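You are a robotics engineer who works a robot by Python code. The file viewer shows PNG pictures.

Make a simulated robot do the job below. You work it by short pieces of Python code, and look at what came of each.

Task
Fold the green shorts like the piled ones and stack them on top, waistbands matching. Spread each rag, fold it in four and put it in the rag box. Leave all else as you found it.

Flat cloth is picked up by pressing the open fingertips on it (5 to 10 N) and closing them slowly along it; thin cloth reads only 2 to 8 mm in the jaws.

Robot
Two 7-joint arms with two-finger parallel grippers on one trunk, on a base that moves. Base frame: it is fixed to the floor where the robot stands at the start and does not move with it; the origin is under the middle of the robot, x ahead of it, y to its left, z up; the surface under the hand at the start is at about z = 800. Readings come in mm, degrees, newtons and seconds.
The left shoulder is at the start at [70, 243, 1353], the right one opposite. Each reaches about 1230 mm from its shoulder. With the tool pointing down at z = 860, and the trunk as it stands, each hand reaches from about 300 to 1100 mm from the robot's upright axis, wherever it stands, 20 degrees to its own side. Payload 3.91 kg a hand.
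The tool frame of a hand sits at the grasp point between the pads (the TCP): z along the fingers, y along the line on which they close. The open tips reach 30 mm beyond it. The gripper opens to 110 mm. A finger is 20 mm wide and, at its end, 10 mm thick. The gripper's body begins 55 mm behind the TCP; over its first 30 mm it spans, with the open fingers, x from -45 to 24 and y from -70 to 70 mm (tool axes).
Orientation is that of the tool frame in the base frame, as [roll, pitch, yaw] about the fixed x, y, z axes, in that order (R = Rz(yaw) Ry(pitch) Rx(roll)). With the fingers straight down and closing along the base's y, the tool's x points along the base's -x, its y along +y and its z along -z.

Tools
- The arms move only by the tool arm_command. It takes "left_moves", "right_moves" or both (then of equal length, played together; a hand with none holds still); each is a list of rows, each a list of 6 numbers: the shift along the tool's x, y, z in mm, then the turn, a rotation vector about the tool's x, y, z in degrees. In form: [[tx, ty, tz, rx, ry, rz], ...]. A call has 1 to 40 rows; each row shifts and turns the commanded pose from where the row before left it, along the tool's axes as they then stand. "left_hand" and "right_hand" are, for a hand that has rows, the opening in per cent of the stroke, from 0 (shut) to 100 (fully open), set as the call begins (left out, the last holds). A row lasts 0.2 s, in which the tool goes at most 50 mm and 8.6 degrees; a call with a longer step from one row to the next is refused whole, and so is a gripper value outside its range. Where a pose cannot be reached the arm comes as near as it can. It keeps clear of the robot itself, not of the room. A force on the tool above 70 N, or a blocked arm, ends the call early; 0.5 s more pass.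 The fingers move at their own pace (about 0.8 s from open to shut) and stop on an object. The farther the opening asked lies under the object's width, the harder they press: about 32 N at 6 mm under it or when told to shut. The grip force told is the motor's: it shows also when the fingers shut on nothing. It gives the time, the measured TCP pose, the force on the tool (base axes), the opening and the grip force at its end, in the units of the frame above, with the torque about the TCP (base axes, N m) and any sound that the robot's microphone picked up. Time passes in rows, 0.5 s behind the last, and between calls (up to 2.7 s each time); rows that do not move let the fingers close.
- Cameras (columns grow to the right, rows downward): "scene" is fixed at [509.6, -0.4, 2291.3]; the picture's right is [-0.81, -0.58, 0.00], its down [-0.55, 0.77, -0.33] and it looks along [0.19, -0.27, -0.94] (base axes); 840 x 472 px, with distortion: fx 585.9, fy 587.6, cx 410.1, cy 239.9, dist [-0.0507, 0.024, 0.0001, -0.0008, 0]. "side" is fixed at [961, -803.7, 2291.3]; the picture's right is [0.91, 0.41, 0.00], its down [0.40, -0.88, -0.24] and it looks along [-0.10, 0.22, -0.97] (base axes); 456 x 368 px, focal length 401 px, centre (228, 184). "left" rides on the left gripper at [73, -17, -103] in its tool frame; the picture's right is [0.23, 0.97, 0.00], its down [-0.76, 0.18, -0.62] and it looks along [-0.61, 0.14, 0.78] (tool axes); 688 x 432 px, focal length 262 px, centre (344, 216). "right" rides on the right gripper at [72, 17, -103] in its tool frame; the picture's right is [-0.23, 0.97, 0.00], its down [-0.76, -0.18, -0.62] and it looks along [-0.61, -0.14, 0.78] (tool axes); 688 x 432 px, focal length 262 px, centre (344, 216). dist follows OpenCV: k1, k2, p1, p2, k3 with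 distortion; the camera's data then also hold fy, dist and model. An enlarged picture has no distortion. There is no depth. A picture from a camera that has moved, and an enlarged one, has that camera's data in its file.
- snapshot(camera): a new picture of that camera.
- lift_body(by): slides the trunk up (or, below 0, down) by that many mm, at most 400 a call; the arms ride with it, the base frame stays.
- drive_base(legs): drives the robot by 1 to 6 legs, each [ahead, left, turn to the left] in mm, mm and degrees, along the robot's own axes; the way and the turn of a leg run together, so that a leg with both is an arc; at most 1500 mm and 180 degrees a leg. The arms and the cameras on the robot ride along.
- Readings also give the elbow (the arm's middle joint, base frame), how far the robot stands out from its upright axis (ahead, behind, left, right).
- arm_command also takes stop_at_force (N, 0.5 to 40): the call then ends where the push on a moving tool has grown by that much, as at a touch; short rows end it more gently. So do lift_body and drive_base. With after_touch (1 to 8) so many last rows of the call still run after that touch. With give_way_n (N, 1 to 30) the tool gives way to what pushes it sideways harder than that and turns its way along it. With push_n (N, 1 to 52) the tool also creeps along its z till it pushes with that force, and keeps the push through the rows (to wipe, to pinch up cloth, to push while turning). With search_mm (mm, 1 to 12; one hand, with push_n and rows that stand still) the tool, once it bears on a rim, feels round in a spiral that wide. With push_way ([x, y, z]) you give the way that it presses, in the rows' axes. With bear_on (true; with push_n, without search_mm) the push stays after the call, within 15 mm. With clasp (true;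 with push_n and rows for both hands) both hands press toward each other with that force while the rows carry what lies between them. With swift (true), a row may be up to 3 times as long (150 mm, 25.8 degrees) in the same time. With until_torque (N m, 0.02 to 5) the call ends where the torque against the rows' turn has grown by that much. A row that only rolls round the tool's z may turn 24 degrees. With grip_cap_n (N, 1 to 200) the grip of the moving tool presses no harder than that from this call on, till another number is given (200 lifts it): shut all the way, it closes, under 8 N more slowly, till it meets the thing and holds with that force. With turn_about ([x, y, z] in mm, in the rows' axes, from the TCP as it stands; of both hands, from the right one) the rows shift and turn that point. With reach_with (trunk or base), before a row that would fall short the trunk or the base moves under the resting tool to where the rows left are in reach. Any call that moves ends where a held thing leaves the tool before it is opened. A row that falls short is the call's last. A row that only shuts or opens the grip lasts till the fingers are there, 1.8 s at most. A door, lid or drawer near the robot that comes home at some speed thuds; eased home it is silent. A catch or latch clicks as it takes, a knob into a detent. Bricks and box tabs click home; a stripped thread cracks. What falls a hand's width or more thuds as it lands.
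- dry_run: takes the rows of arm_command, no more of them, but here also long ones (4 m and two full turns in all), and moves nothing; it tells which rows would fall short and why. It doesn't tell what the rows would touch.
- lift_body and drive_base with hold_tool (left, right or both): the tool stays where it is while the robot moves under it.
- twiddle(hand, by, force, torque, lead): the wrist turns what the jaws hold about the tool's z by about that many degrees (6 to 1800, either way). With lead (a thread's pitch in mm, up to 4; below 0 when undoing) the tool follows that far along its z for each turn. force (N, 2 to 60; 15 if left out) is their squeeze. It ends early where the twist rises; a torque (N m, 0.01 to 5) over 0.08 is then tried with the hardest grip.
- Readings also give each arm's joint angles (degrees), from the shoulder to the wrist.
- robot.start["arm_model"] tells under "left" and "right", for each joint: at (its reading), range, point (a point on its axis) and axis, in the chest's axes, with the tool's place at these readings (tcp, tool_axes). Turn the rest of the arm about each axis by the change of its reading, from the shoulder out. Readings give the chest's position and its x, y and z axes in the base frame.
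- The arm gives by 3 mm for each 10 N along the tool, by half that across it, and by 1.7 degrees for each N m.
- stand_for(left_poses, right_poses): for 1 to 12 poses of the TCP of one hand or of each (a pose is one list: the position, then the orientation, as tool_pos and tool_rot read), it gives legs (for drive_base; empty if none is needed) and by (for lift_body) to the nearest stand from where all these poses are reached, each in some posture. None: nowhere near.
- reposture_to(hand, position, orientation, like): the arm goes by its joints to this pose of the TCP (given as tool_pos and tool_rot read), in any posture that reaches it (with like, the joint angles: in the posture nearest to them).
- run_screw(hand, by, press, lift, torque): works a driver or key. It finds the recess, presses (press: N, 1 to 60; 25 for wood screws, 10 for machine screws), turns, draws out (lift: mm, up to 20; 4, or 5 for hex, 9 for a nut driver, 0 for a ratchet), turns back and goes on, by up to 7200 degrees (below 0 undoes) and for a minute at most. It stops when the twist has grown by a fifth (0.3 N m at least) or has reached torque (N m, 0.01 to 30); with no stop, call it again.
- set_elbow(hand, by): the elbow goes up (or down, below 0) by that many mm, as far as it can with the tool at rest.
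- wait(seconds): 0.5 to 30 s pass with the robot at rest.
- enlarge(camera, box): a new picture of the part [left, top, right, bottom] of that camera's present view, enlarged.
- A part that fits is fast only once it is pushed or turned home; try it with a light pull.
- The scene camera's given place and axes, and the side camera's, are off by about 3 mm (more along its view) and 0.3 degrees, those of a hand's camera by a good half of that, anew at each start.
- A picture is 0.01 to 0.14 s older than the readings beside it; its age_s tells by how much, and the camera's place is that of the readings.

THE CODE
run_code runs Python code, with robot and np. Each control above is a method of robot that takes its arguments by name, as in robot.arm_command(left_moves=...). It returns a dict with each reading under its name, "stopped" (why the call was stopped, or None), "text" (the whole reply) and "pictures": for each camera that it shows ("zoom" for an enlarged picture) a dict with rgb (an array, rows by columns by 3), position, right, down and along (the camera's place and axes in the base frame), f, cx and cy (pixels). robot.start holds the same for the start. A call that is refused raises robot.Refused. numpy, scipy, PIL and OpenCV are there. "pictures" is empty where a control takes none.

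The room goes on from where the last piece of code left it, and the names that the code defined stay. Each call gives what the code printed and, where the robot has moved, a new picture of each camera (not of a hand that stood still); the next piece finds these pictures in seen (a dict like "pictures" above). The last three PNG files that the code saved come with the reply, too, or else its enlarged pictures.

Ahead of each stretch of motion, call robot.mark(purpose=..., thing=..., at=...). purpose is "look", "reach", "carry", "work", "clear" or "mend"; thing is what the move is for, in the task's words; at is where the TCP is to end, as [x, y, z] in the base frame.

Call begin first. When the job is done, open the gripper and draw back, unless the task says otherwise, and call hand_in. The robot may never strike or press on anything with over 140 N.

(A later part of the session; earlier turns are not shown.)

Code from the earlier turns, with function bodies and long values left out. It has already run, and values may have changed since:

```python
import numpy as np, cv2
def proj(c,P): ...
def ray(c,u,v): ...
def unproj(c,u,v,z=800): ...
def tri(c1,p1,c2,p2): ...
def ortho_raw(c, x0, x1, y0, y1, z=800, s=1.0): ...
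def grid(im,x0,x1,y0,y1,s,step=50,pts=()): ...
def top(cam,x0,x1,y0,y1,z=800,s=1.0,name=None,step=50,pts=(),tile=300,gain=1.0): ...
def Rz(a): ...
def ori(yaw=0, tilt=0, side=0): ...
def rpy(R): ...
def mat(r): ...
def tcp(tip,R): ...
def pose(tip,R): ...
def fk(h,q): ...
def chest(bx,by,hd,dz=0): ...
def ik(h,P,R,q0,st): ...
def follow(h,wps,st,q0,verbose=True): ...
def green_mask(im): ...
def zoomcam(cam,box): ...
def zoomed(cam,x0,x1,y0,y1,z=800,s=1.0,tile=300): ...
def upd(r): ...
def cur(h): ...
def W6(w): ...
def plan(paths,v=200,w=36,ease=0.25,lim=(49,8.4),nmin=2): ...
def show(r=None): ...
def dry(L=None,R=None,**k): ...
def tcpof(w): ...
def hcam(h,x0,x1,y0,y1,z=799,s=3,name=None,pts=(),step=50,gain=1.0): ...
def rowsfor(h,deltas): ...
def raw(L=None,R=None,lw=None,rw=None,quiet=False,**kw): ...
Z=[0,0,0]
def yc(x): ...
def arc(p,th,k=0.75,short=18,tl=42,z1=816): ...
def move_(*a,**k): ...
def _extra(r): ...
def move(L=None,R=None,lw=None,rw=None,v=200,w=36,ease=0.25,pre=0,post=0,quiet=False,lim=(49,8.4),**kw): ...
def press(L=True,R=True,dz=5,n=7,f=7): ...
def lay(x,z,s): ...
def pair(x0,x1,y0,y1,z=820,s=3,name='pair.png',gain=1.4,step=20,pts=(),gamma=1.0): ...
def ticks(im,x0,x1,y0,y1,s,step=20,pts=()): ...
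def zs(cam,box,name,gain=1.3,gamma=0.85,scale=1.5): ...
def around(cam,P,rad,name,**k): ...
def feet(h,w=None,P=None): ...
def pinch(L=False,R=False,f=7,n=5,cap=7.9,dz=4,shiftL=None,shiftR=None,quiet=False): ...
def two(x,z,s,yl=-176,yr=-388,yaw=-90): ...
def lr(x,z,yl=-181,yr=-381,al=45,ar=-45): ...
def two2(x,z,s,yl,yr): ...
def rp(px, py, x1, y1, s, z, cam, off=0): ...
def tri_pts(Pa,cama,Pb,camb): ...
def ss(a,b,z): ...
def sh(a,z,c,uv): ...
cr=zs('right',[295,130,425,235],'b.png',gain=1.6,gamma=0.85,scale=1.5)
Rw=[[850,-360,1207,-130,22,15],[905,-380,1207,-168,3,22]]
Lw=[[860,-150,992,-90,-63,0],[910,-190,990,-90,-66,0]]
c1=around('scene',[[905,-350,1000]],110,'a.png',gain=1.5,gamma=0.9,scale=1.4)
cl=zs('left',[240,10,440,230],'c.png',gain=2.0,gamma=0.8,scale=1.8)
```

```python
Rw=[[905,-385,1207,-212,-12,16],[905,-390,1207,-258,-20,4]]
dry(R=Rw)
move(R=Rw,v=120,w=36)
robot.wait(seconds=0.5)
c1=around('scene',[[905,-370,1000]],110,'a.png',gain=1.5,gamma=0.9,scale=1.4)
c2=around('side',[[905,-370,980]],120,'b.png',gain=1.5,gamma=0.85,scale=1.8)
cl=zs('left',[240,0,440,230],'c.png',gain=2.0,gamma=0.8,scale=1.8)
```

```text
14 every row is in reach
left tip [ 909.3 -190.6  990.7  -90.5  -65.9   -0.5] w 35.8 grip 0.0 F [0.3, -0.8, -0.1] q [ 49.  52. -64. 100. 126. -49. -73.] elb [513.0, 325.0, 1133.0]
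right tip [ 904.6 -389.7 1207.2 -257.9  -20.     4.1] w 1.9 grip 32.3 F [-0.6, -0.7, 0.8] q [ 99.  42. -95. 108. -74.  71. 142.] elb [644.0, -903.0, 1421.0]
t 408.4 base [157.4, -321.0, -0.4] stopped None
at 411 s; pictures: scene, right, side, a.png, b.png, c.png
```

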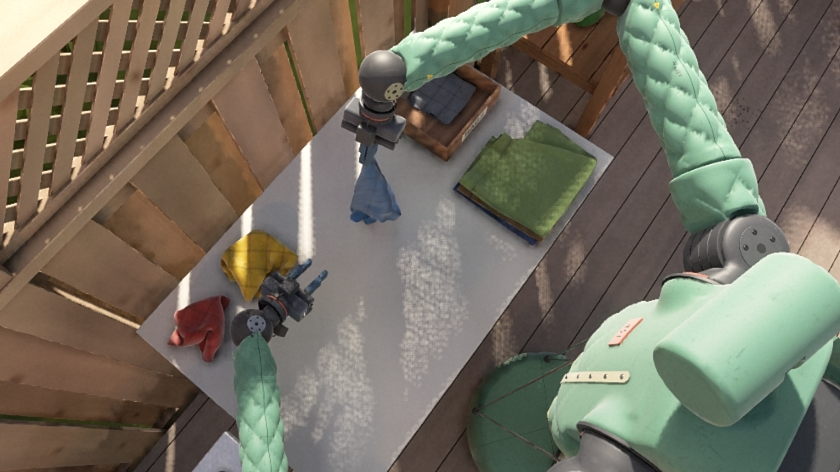

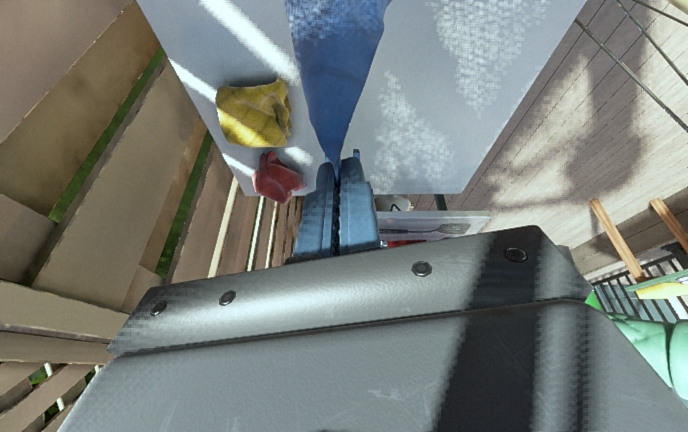

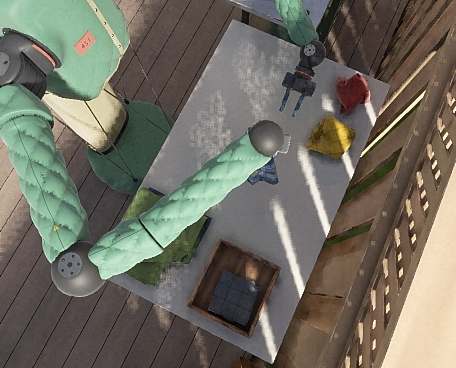

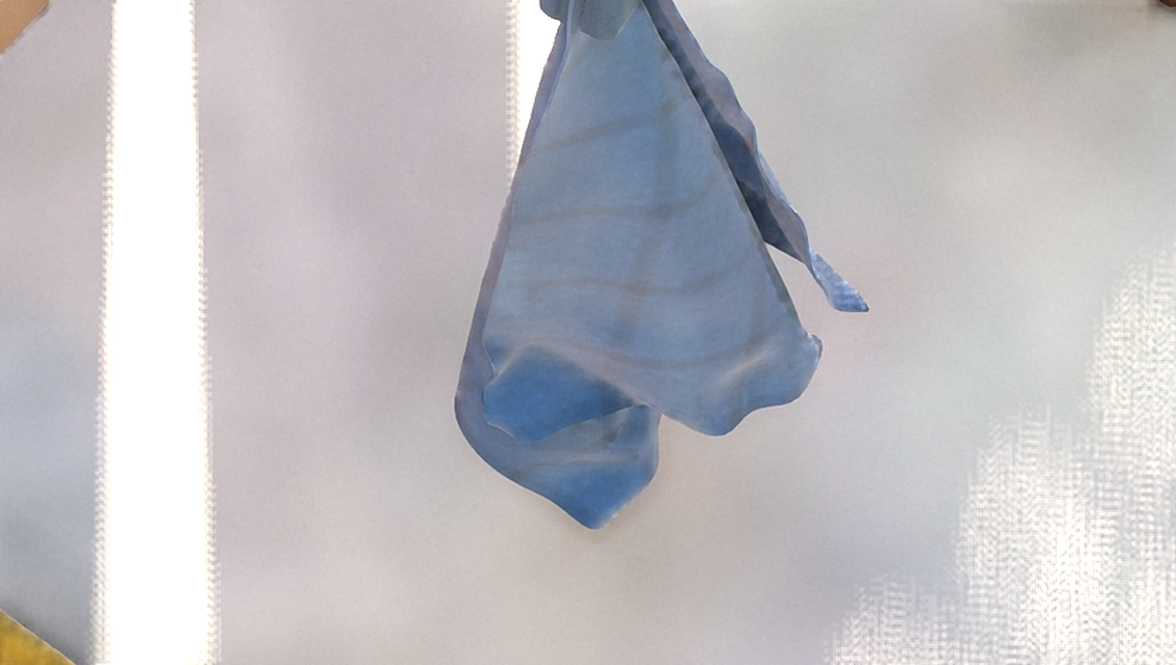

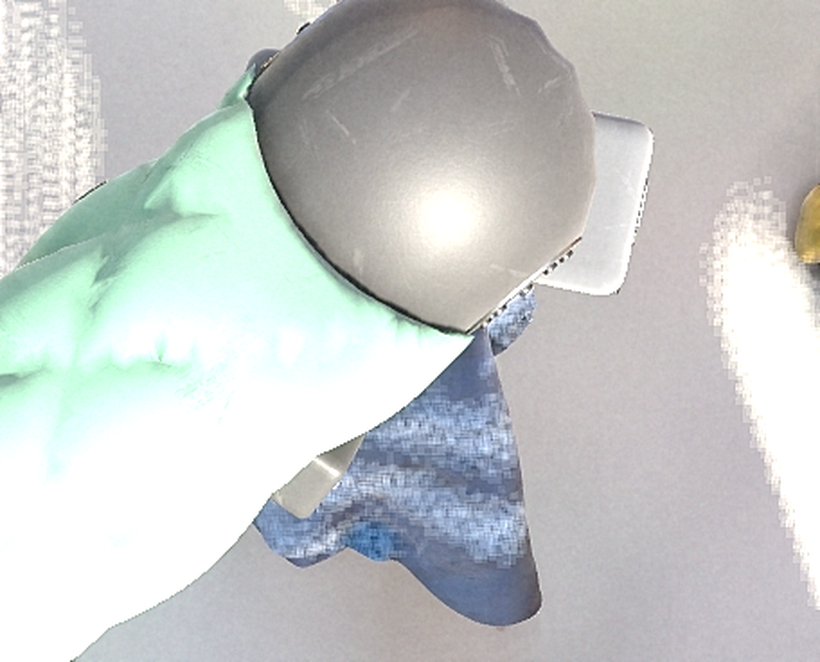

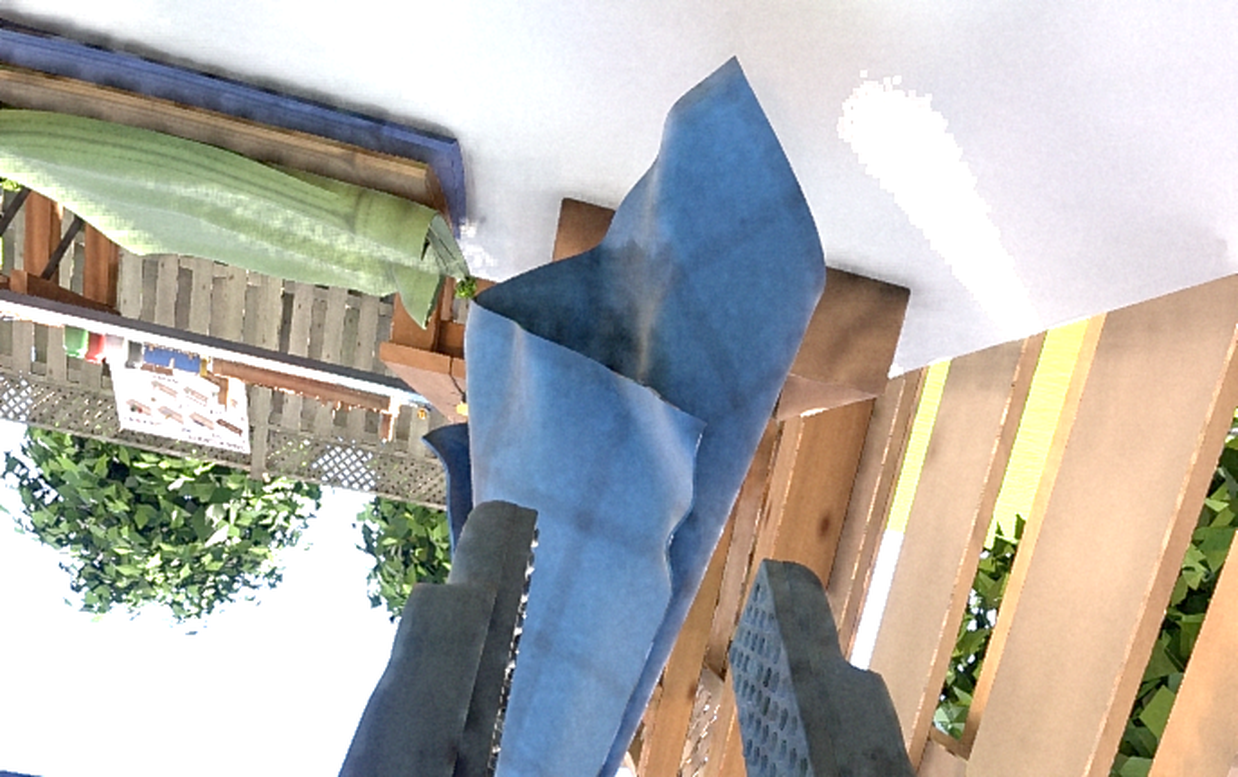

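```python
c3=around('scene',[[915,-340,950]],45,'a.png',gain=1.7,gamma=0.85,scale=1.3)
def best(ca,uva,cb,cands):
    r=[(tri(ca,uva,cb,q),q) for q in cands]; r.sort(key=lambda t:t[0][1]); return np.round(r[0][0][0],1),round(float(r[0][0][1]),1),r[0][1]
def poly(pts,n=12):
    pts=np.array(pts,float); return [tuple(np.round(a+(b-a)*t)) for a,b in zip(pts[:-1],pts[1:]) for t in np.linspace(0,1,n,endpoint=False)]+[tuple(pts[-1])]
sc_edge=poly([(515,200),(495,290),(483,340),(492,372),(483,400),(490,425),(530,442),(590,420),(650,404),(715,436),(760,408),(800,398),(822,345)])
for uv in [(702,422),(692,490),(668,550),(668,600),(650,388),(590,358),(520,325),(476,298)]:
    print(uv,best(cl,uv,c1,sc_edge))
print('K2',tri(cl,(424,438),c1,(868,308)),'K4',tri(cl,(736,57),c1,(595,528)))
```

```text
(702, 422) (array([ 937.5, -344. ,  945.8]), 0.3, (np.float64(487.0), np.float64(415.0)))
(692, 490) (array([ 940.5, -352.9,  967.3]), 0.2, (np.float64(490.0), np.float64(367.0)))
(668, 550) (array([ 936.3, -349.9,  988.8]), 0.1, (np.float64(488.0), np.float64(356.0)))
(668, 600) (array([ 941.8, -362.3, 1006.7]), 0.2, (np.float64(493.0), np.float64(298.0)))
(650, 388) (array([ 919.1, -351.4,  938.2]), 0.3, (np.float64(545.0), np.float64(436.0)))
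(590, 358) (array([ 899. , -384.4,  928.8]), 0.9, (np.float64(650.0), np.float64(404.0)))
(520, 325) (array([ 870.8, -406.7,  919.7]), 0.1, (np.float64(756.0), np.float64(410.0)))
(476, 298) (array([ 857. , -419.8,  913.4]), 11.1, (np.float64(800.0), np.float64(398.0)))
K2 (array([ 842.76, -442.63,  968.54]), np.float64(12.944387702717604)) K4 (array([ 920.33, -361.12,  832.95]), np.float64(12.713975186938821))
at 411 s; pictures: a.png
```

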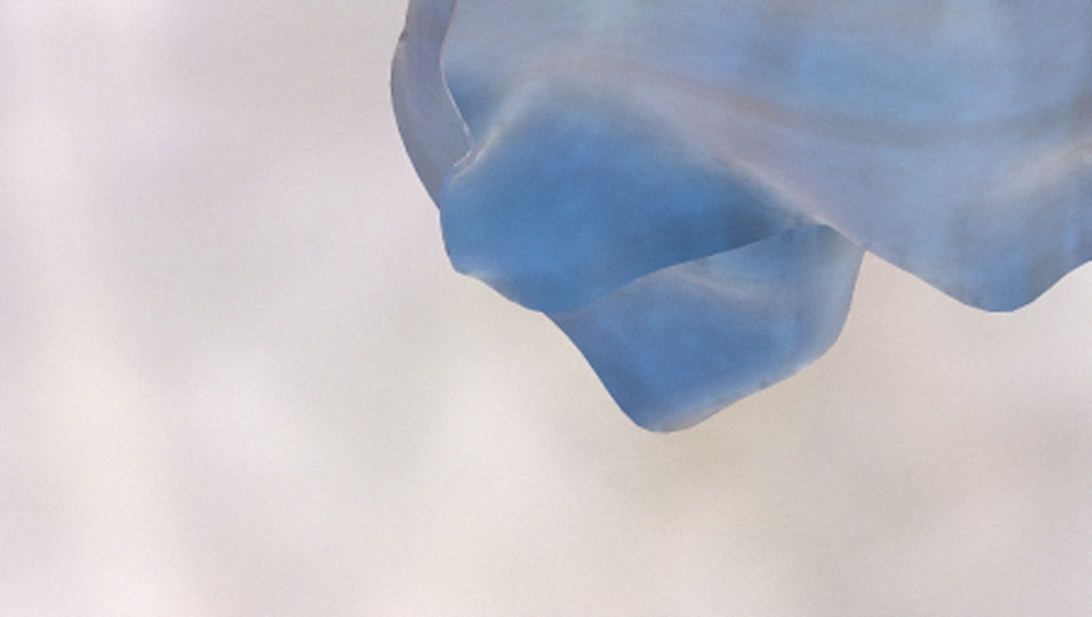

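```python
sil=poly([(565,30),(520,170),(490,260),(468,340),(456,405),(480,460),(540,495),(595,528)])
for uv in [(825,270),(790,370),(740,490),(700,580),(660,680)]:
    print(uv,best(cl,uv,c1,sil))
sd=poly([(490,335),(505,400),(522,480),(530,550),(541,605),(510,626),(460,605),(400,560)])
for uv in [(825,270),(790,370),(740,490),(700,580)]:
    print('side',uv,best(cl,uv,c2,sd))
print(tri(cl,(702,422),c2,(535,305)), tri(cl,(702,422),c2,(530,290)))
cr=zs('right',[260,0,420,170],'b.png',gain=1.7,gamma=0.85,scale=1.3)
for m in robot.start['arm_model']['left']['joints'] if 'joints' in robot.start['arm_model']['left'] else []: print(m['range'])
```

```text
(825, 270) (array([ 971. , -363. ,  887.1]), 0.1, (np.float64(460.0), np.float64(383.0)))
(790, 370) (array([ 968.3, -369.1,  919.4]), 0.2, (np.float64(468.0), np.float64(340.0)))
(740, 490) (array([ 961.7, -375.9,  962.8]), 0.2, (np.float64(483.0), np.float64(287.0)))
(700, 580) (array([ 954.8, -377.6,  998.3]), 0.2, (np.float64(492.0), np.float64(252.0)))
(660, 680) (array([ 950.3, -393. , 1042. ]), 0.1, (np.float64(520.0), np.float64(170.0)))
side (825, 270) (array([ 984.1, -416.4,  872. ]), 0.3, (np.float64(523.0), np.float64(617.0)))
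side (790, 370) (array([ 976.1, -402.6,  913.4]), 0.2, (np.float64(530.0), np.float64(550.0)))
side (740, 490) (array([ 967. , -400.9,  961.6]), 0.0, (np.float64(525.0), np.float64(503.0)))
side (700, 580) (array([ 958.6, -398.7,  999.4]), 0.1, (np.float64(518.0), np.float64(460.0)))
(array([ 937.95, -325.42,  947.89]), np.float64(5.963931964579097)) (array([ 935.6 , -320.7 ,  948.37]), np.float64(2.7140029090343614))
at 411 s; pictures: b.png
```

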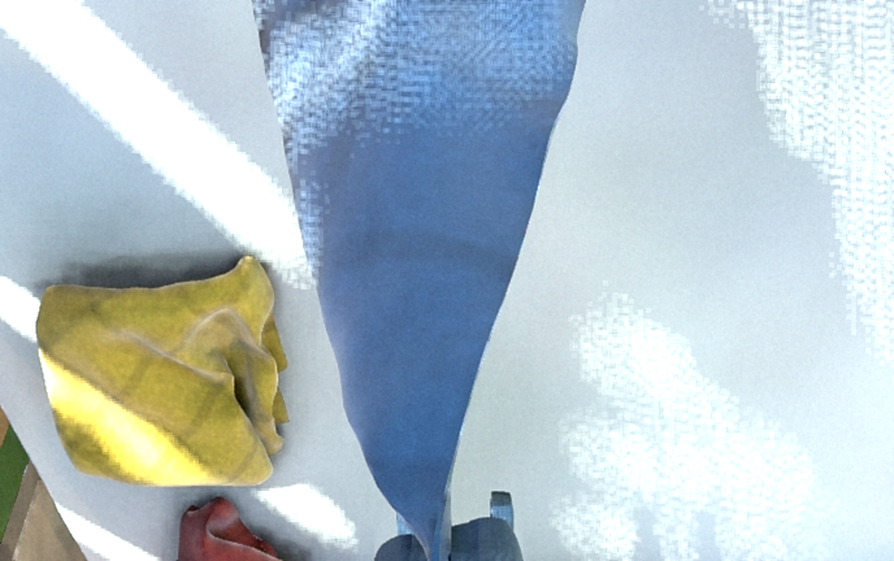

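```python
Lw=[[950,-260,985,-115,-66,0],[958,-316,975,-129,-66,0],[923,-359,954,-130,-66,0]]
dry(L=Lw)
q=follow('left',[(np.array(w[:3],float),ori(*w[3:])) for w in Lw],(157.4,-321,-0.4,0),[49,52,-64,100,126,-49,-73])
print(robot.start['arm_model']['left'].keys() if isinstance(robot.start['arm_model']['left'],dict) else robot.start['arm_model']['left'])
```

```text
9 every row is in reach
left [ 950. -260.  985.] q [ 58.  36. -68.  79. 131. -76. -87.] err 0.0 0.0 elb [ 626.  207. 1120.]
left [ 958. -316.  975.] q [ 61.  26. -70.  67. 129. -89. -94.] err 0.0 0.0 elb [ 674.  122. 1118.]
left [ 923. -359.  954.] q [ 58.  24. -70.  71. 127. -86. -92.] err 0.0 0.0 elb [ 667.  110. 1095.]
dict_keys(['at', 'range', 'point', 'axis', 'slides', 'tcp', 'tool_axes'])
at 411 s; pictures: scene, side
```

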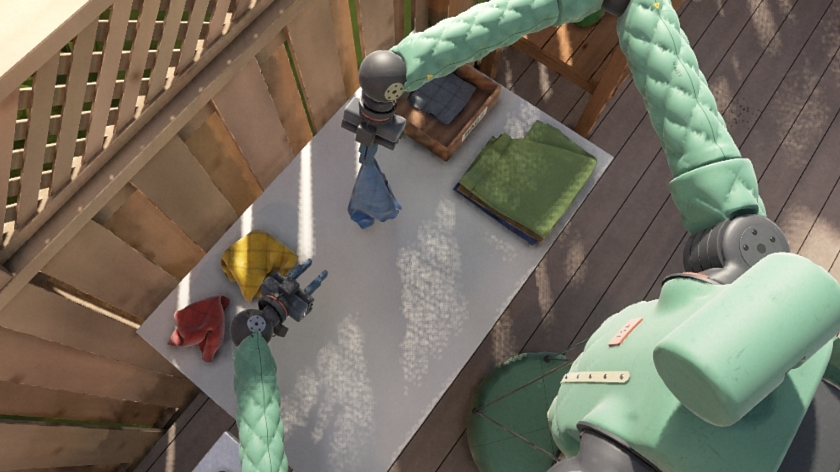

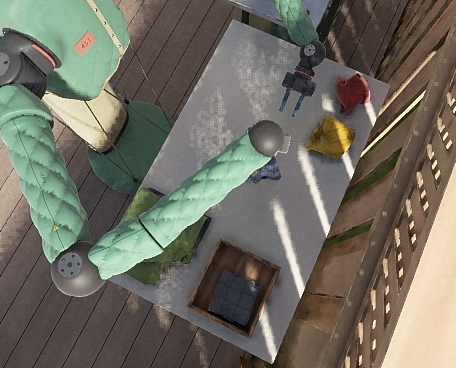

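```python
robot.mark(purpose='reach',thing='blue rag',at=tcpof(Lw[-1]))
move(L=Lw[:2],lw=27,v=130)
cl=zs('left',[240,30,460,240],'c.png',gain=2.0,gamma=0.8,scale=1.6)
c1=around('scene',[[925,-345,955]],60,'a.png',gain=1.6,gamma=0.85,scale=1.3)
```

```text
left tip [ 959.  -316.4  975.  -128.4  -66.2    0.2] w 26.6 grip 0.1 F [0.0, -0.8, 0.1] q [ 60.  27. -69.  70. 129. -88. -93.] elb [668.0, 133.0, 1120.0]
right tip [ 904.6 -391.7 1207.1 -257.9  -20.1    4.2] w 1.9 grip 32.3 F [-0.5, -0.5, 0.5] q [ 99.  42. -95. 108. -74.  71. 142.] elb [643.0, -904.0, 1422.0]
t 413.8 base [157.4, -321.0, -0.4] stopped None
at 415 s; pictures: scene, left, side, c.png, a.png
```

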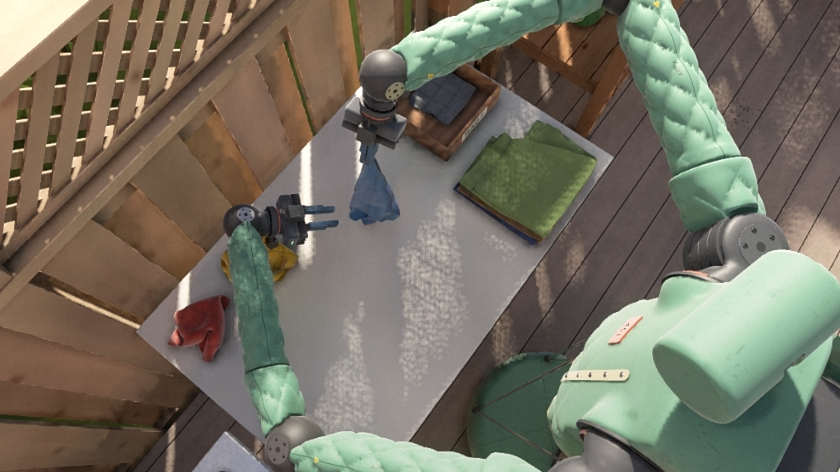

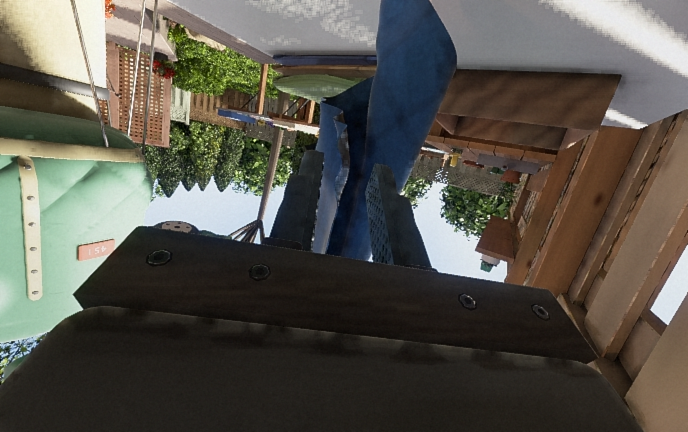

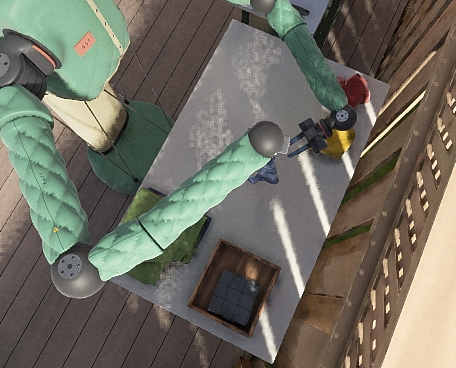

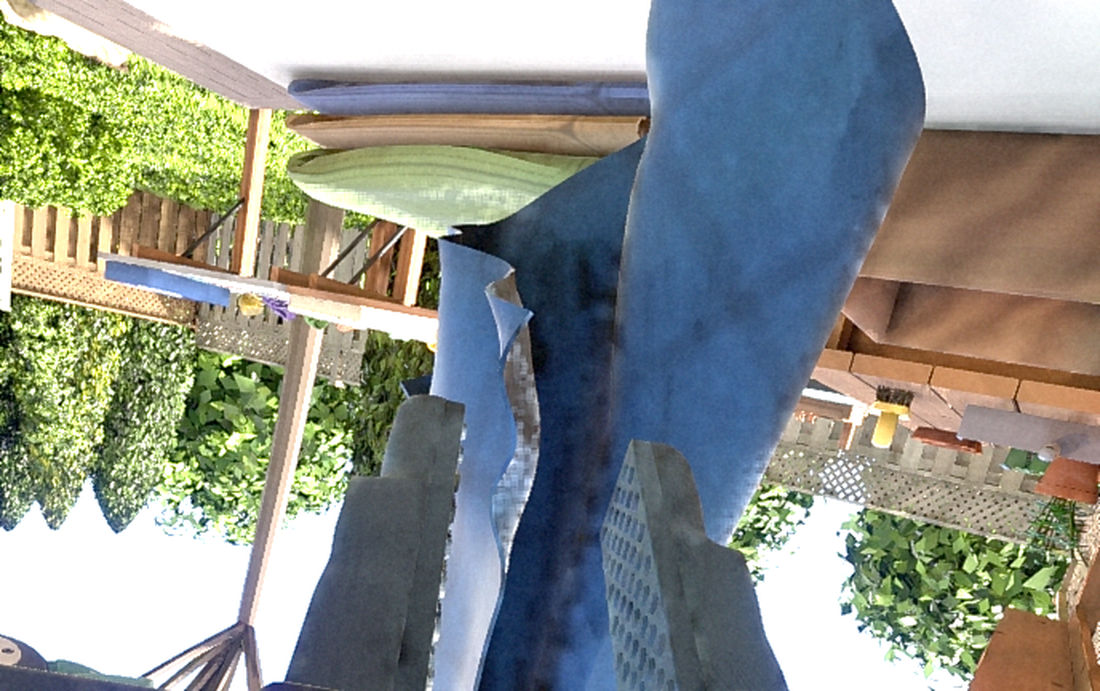

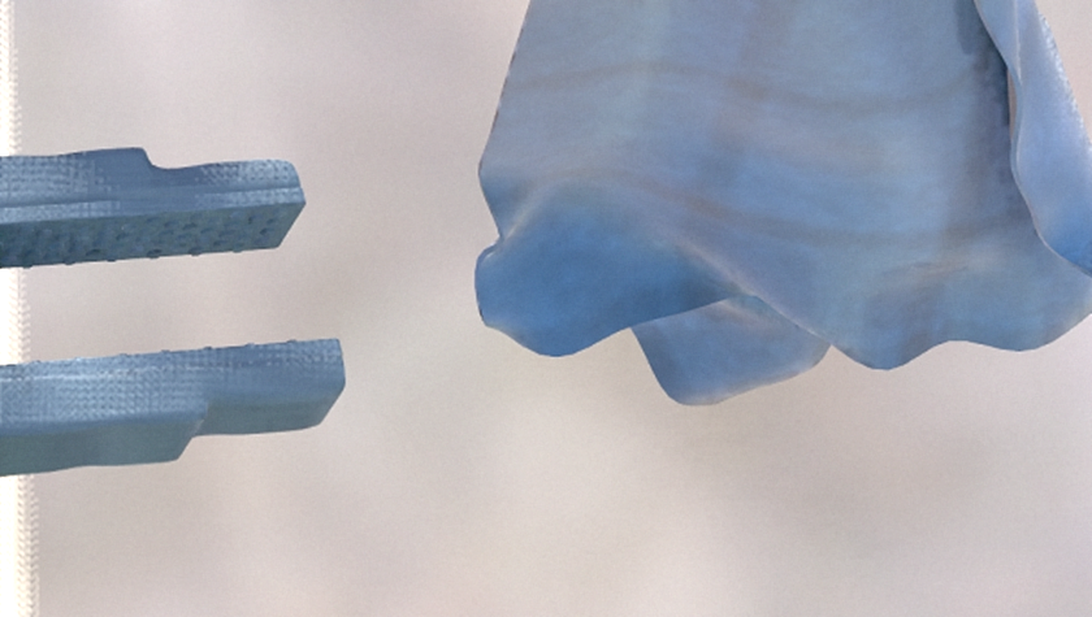

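```python
K,e=tri(cl,(532,315),c1,(483,322)); print(K,e, tri(cl,(487,290),c1,(555,357)), tri(cl,(500,370),c1,(478,270)))
d=np.array([np.cos(np.radians(-130)),np.sin(np.radians(-130)),0])
T=K+24*d+np.array([0,0,5.0]); print(T)
if e<5 and np.linalg.norm(K-[937,-344,946])<15:
    move(L=[[*T,-130,-66,0]],v=80)
    cl=zs('left',[240,60,460,260],'c.png',gain=2.0,gamma=0.8,scale=1.3)
    raw(L=[Z]*2,lw=0,grip_cap_n=30)
```

```text
[ 938.72 -338.97  947.73] 3.946859924192721 (array([ 924.07, -342.22,  943.93]), np.float64(4.037484714531061)) (array([ 937.75, -340.58,  961.24]), np.float64(13.251373790251384))
[ 923.29 -357.36  952.73]
left tip [ 923.4 -357.   953.8 -131.   -66.    -0.8] w 26.6 grip 0.0 F [0.0, -0.6, 0.4] q [ 58.  26. -71.  74. 128. -84. -92.] elb [664.0, 122.0, 1104.0]
right tip [ 904.7 -391.9 1207.4 -257.8  -20.1    4.2] w 1.9 grip 32.9 F [-0.4, -0.4, 1.0] q [ 99.  42. -95. 108. -74.  71. 142.] elb [644.0, -904.0, 1422.0]
t 416.3 base [157.4, -321.0, -0.4] stopped None
left tip [ 923.4 -357.2  952.8 -130.8  -66.    -0.6] w 1.9 grip 31.6 F [0.3, -0.9, 0.4] q [ 58.  26. -71.  74. 128. -84. -92.] elb [664.0, 122.0, 1103.0]
right tip [ 904.6 -391.9 1207.1 -257.8  -20.1    4.2] w 1.9 grip 31.8 F [-0.9, -0.4, 0.7] q [ 99.  42. -95. 108. -74.  71. 142.] elb [644.0, -904.0, 1422.0]
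t 417.7 base [157.4, -321.0, -0.4] stopped None
at 418 s; pictures: scene, left, side, c.png
```

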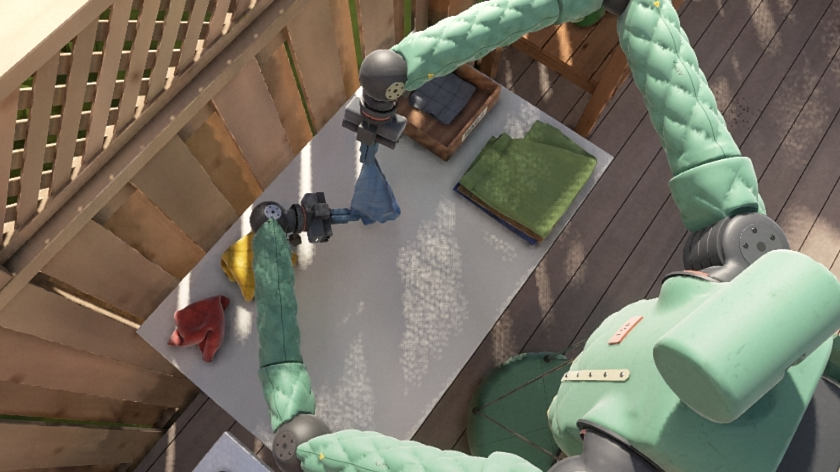

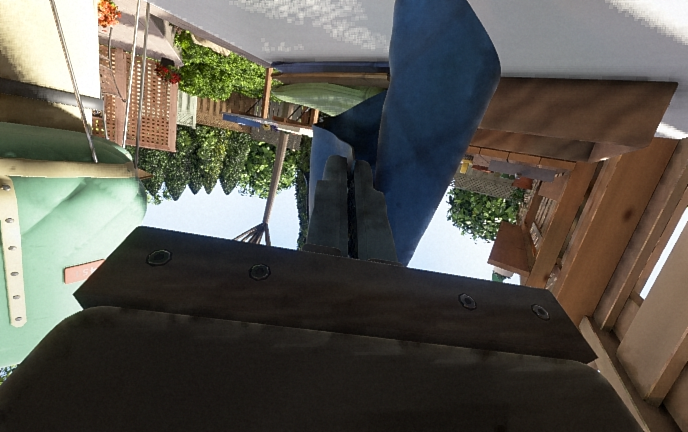

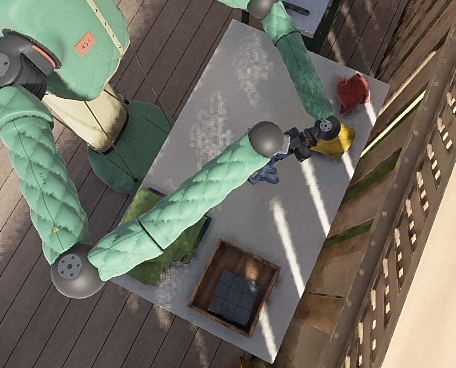

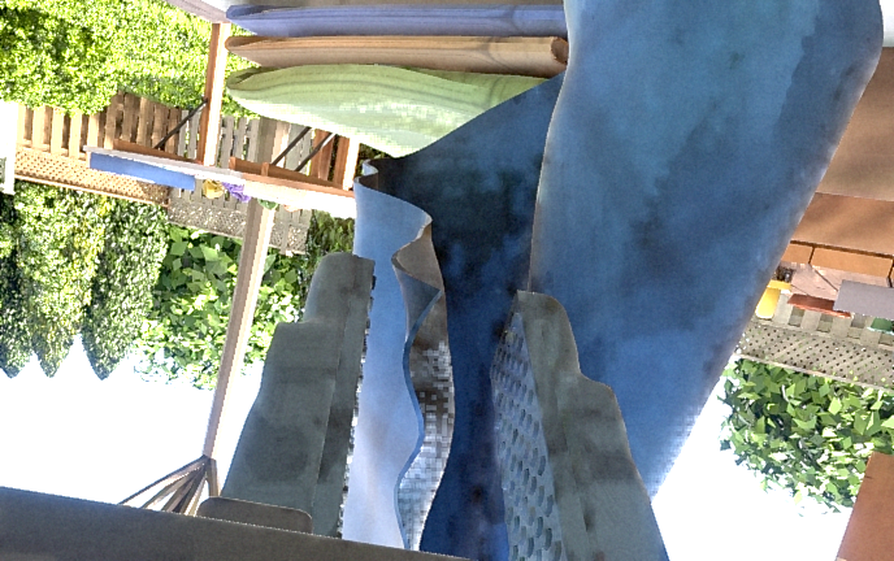

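```python
Lw=[[930,-298,975,-120,-58,0],[917,-205,1040,-100,-38,0],[905,-162,1110,-90,-18,0]]
Rw=[[905,-395,1188,-260,-20,3],[905,-400,1148,-264,-19,1],[905,-402,1110,-268,-18,0]]
dry(L=Lw,R=Rw)
robot.mark(purpose='work',thing='blue rag',at=tcpof(Lw[-1]))
move(L=Lw,R=Rw,v=150)
c1=around('scene',[[905,-162,1110],[905,-402,1110],[905,-140,820],[905,-420,820]],60,'a.png',gain=1.5,gamma=0.85)
c2=around('side',[[905,-162,1110],[905,-402,1110],[905,-140,820],[905,-420,820]],60,'b.png',gain=1.5,gamma=0.85)
```

```text
11 every row is in reach
left tip [ 905.3 -160.7 1110.8  -90.1  -17.9   -0.1] w 1.9 grip 31.8 F [0.5, -3.4, -1.1] q [ 80.  50. -80. 109.  93. -79. -32.] elb [599.0, 311.0, 1296.0]
right tip [ 904.6 -399.7 1109.7 -268.2  -18.1   -0.2] w 1.9 grip 32.5 F [-0.6, 2.5, 1.5] q [  95.   42. -100.  108.  -80.   66.  151.] elb [650.0, -901.0, 1390.0]
t 420.4 base [157.4, -321.0, -0.4] stopped None
at 421 s; pictures: scene, right, left, side, a.png, b.png
```

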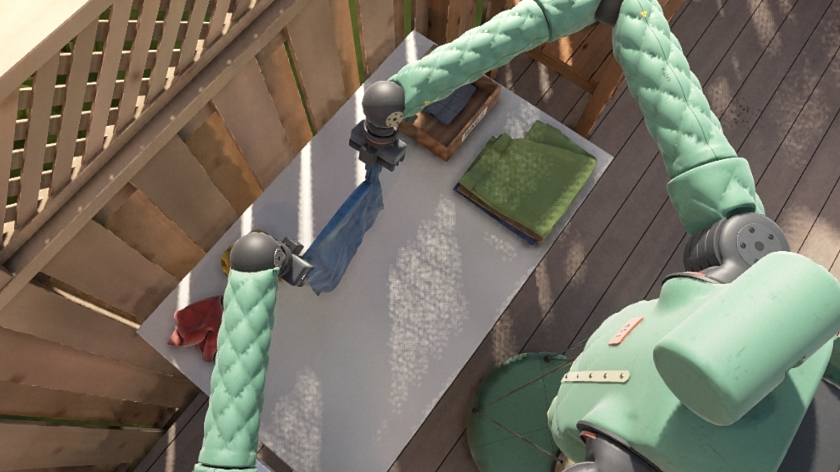

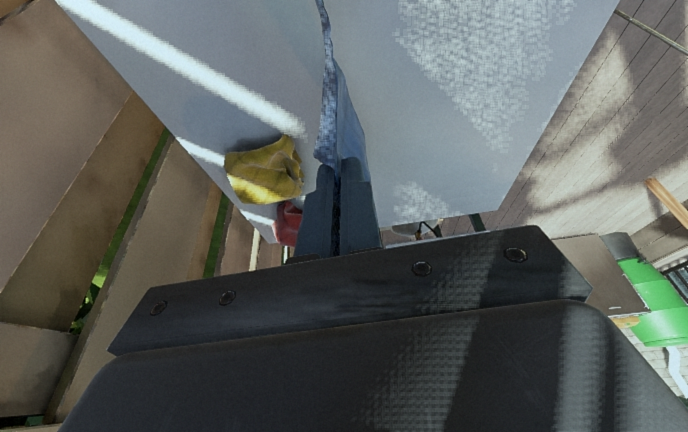

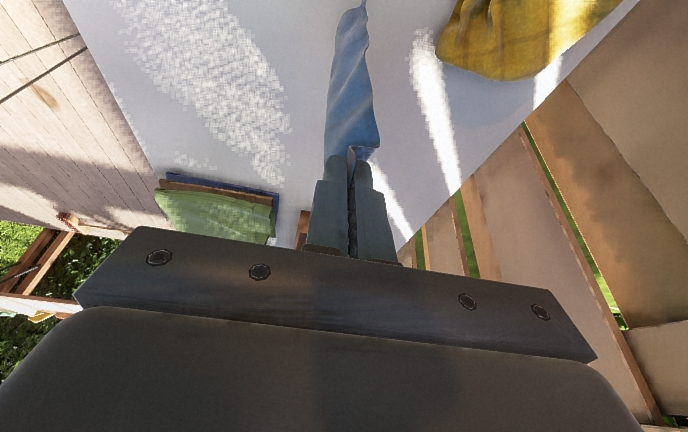

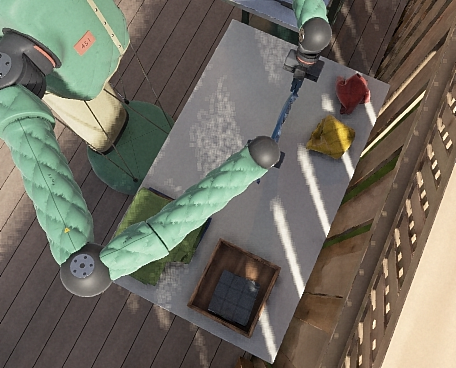

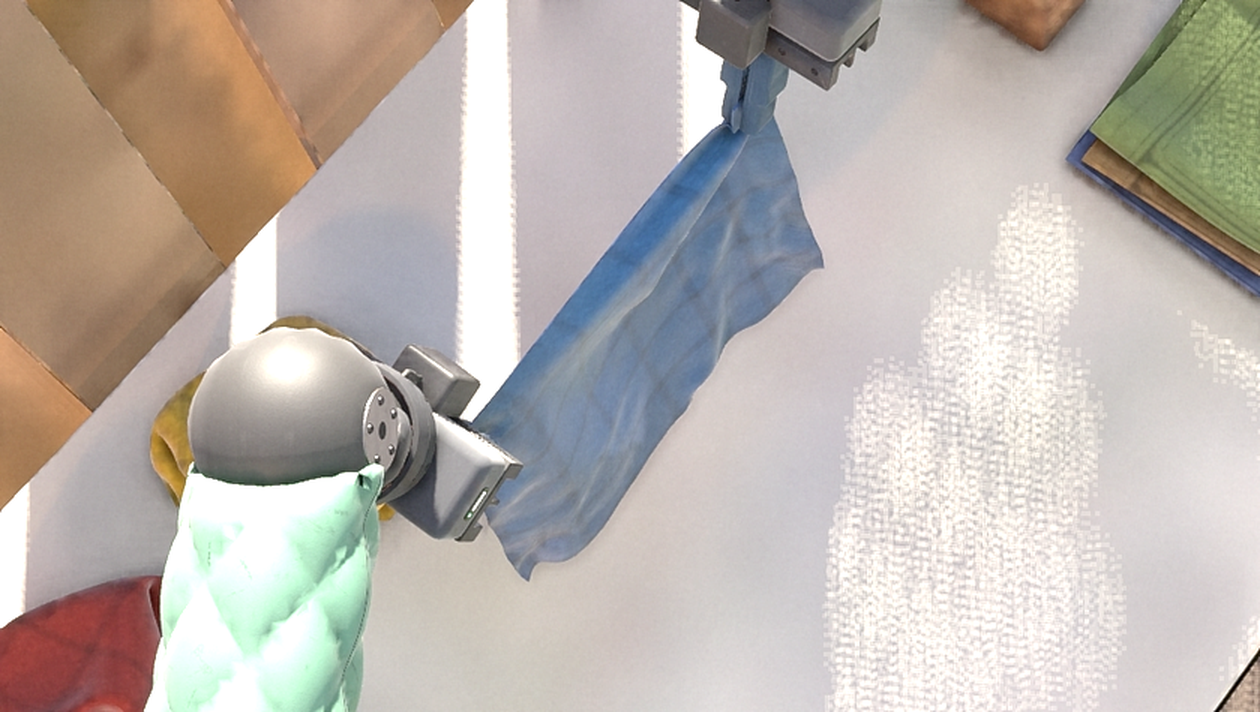

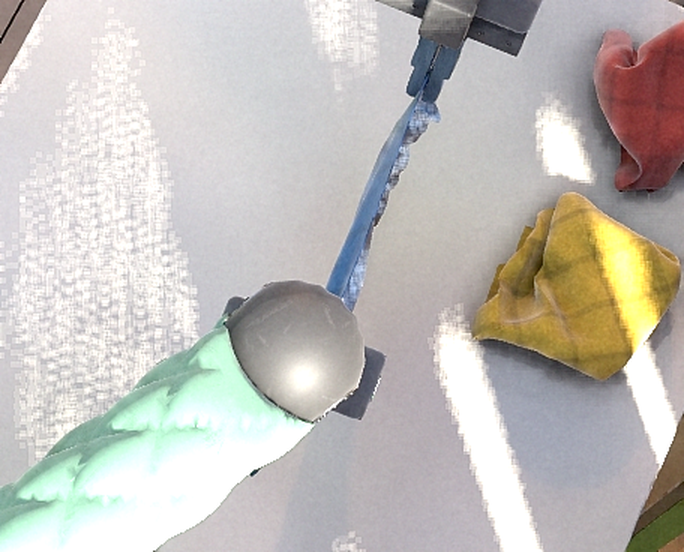

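```python
def lr2(x,z,s,t=-16,yl=-163,yr=-398): return [x,yl,z,-90,t,-s],[x,yr,z,-270,t,s]
pts=[lr2(945,1085,3),lr2(935,1055,8),lr2(890,1015,14),lr2(820,955,18),lr2(745,885,18),lr2(690,832,17),lr2(668,813,15)]
Lw=[p[0] for p in pts]; Rw=[p[1] for p in pts]
dry(L=Lw,R=Rw,v=140)
```

```text
16 every row is in reach
at 424 s; pictures: scene, side
```

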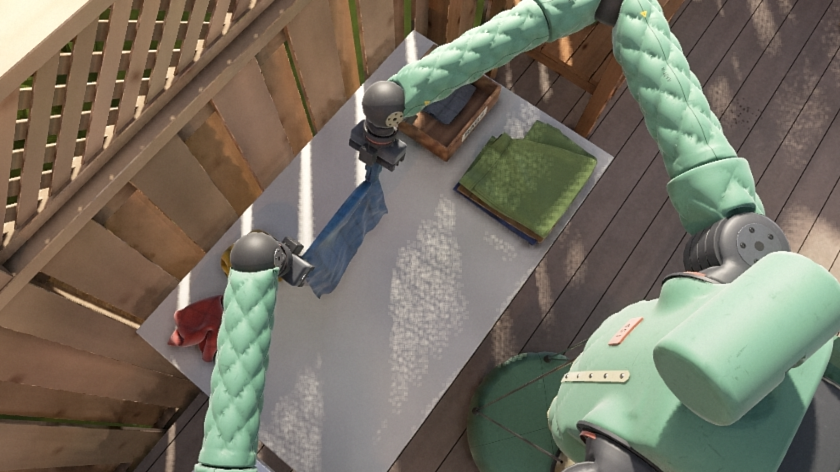

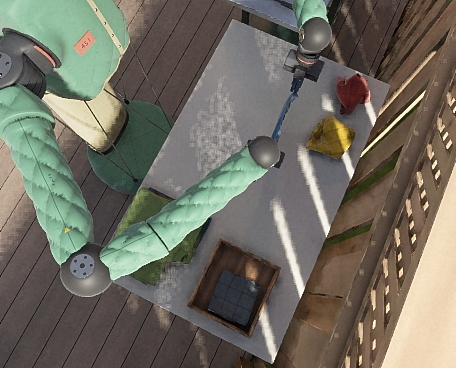

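```python
robot.mark(purpose='work',thing='blue rag',at=tcpof(Lw[-1]))
move(L=Lw,R=Rw,v=140)
pair(600,1000,-480,-80,z=803,s=2.0,gain=1.5,gamma=0.8)
```

```text
left tip [ 666.1 -163.8  814.2  -90.   -16.2  -15. ] w 1.9 grip 31.7 F [0.6, -1.5, -0.7] q [ 53.  58. -95. 131.  36. -58.  -4.] elb [480.0, 360.0, 1161.0]
right tip [ 667.6 -399.   813.7 -270.   -15.7   15.1] w 1.9 grip 31.8 F [-1.1, 0.6, 0.8] q [  30.   46.  -69.  129. -147.   75.  166.] elb [435.0, -928.0, 1013.0]
t 428.3 base [157.4, -321.0, -0.4] stopped None
at 428 s; pictures: scene, right, left, side, pair.png
```

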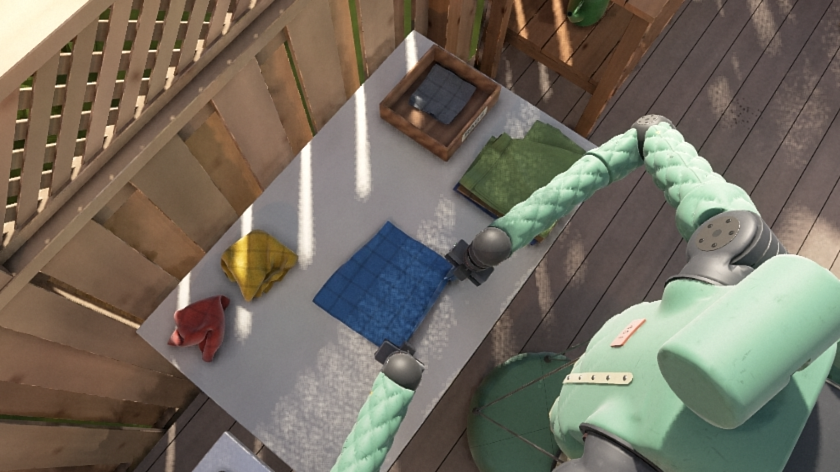

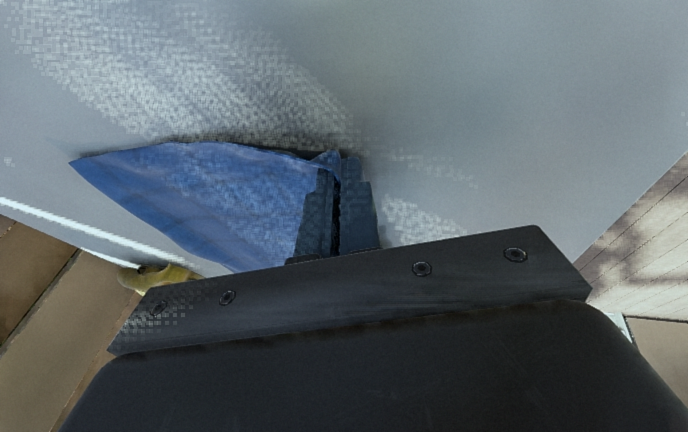

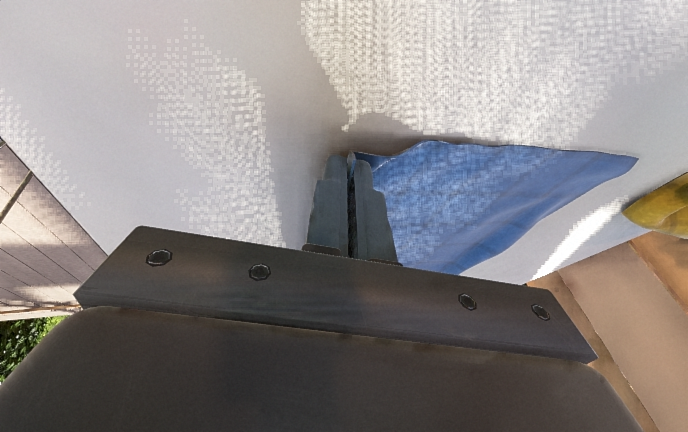

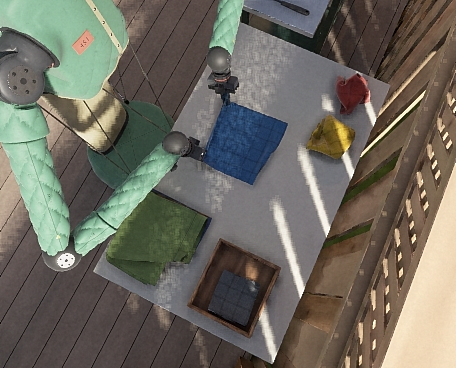

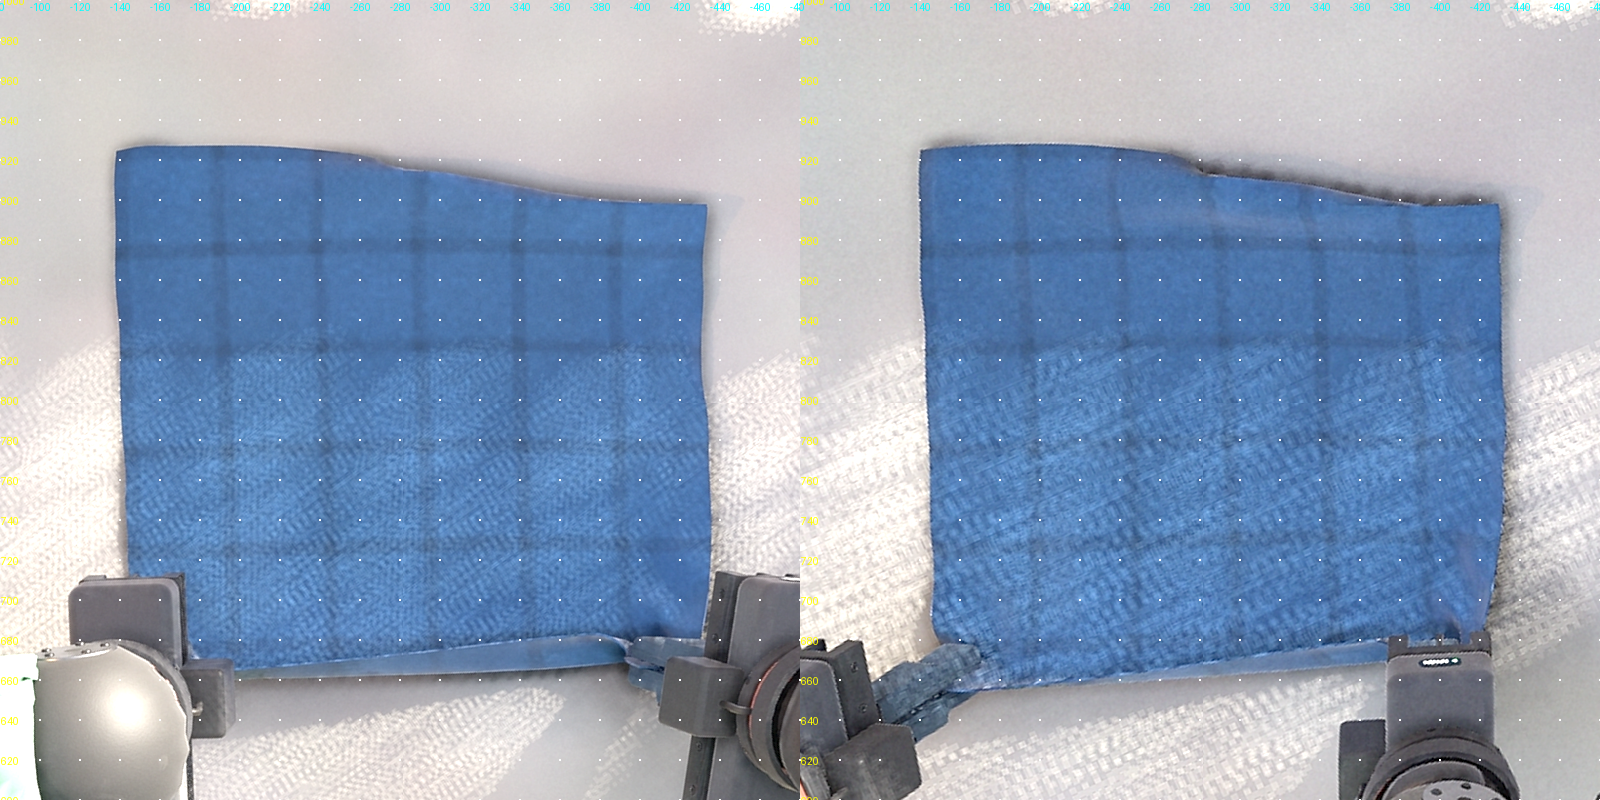

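```python
cr=zs('right',[55,130,185,240],'a.png',gain=1.6,gamma=0.85,scale=1.4)
pair(860,950,-450,-230,z=803,s=3.6,gain=1.5,gamma=0.8)
```

```text
at 428 s; pictures: a.png, pair.png
```

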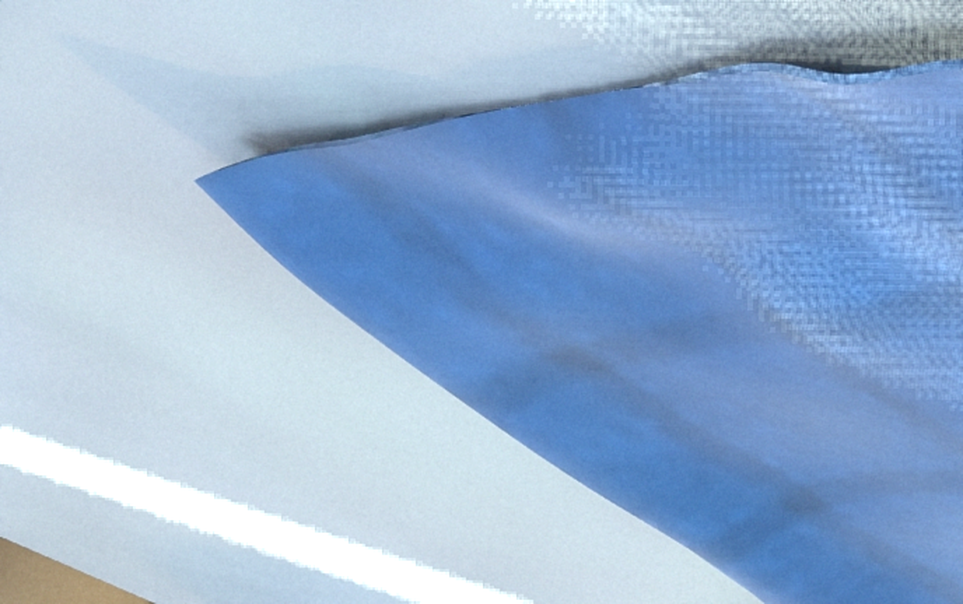

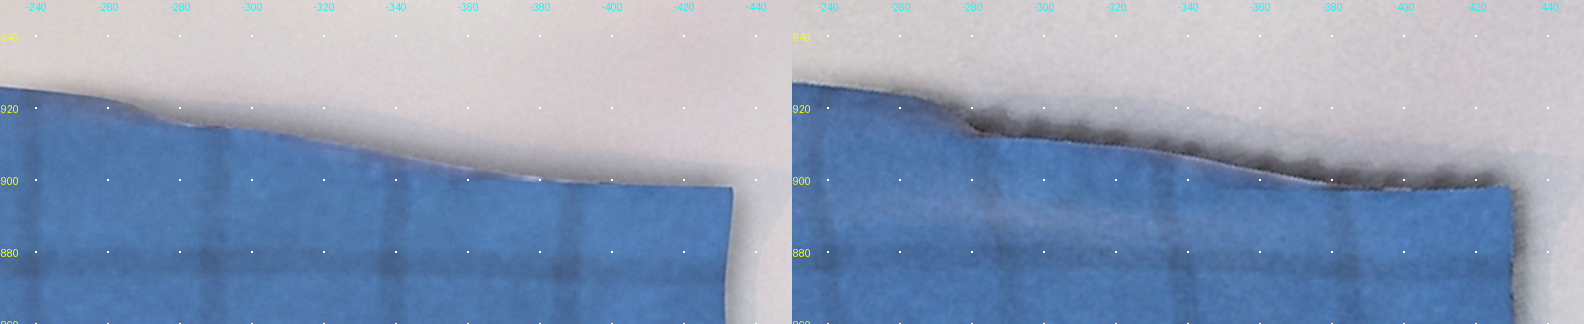

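```python
pts=[lr2(640,811,10),lr2(612,810,5)]
Lw=[p[0] for p in pts]; Rw=[p[1] for p in pts]
dry(L=Lw,R=Rw,v=70)
robot.mark(purpose='work',thing='blue rag',at=tcpof(Lw[-1]))
move(L=Lw,R=Rw,v=70)
pair(560,960,-480,-80,z=803,s=2.0,gain=1.5,gamma=0.8)
```

```text
4 every row is in reach
left tip [ 612.5 -163.6  810.4  -90.2  -15.9   -4.9] w 1.9 grip 31.4 F [0.8, -1.3, 0.9] q [ 54.  59. -98. 132.  46. -60.  -8.] elb [480.0, 363.0, 1169.0]
right tip [ 612.5 -398.   810.  -270.3  -16.3    5.1] w 1.9 grip 31.8 F [-0.6, 0.4, 0.9] q [  25.   46.  -65.  131. -139.   79.  163.] elb [411.0, -928.0, 999.0]
t 429.5 base [157.4, -321.0, -0.4] stopped None
at 429 s; pictures: scene, right, left, side, pair.png
```

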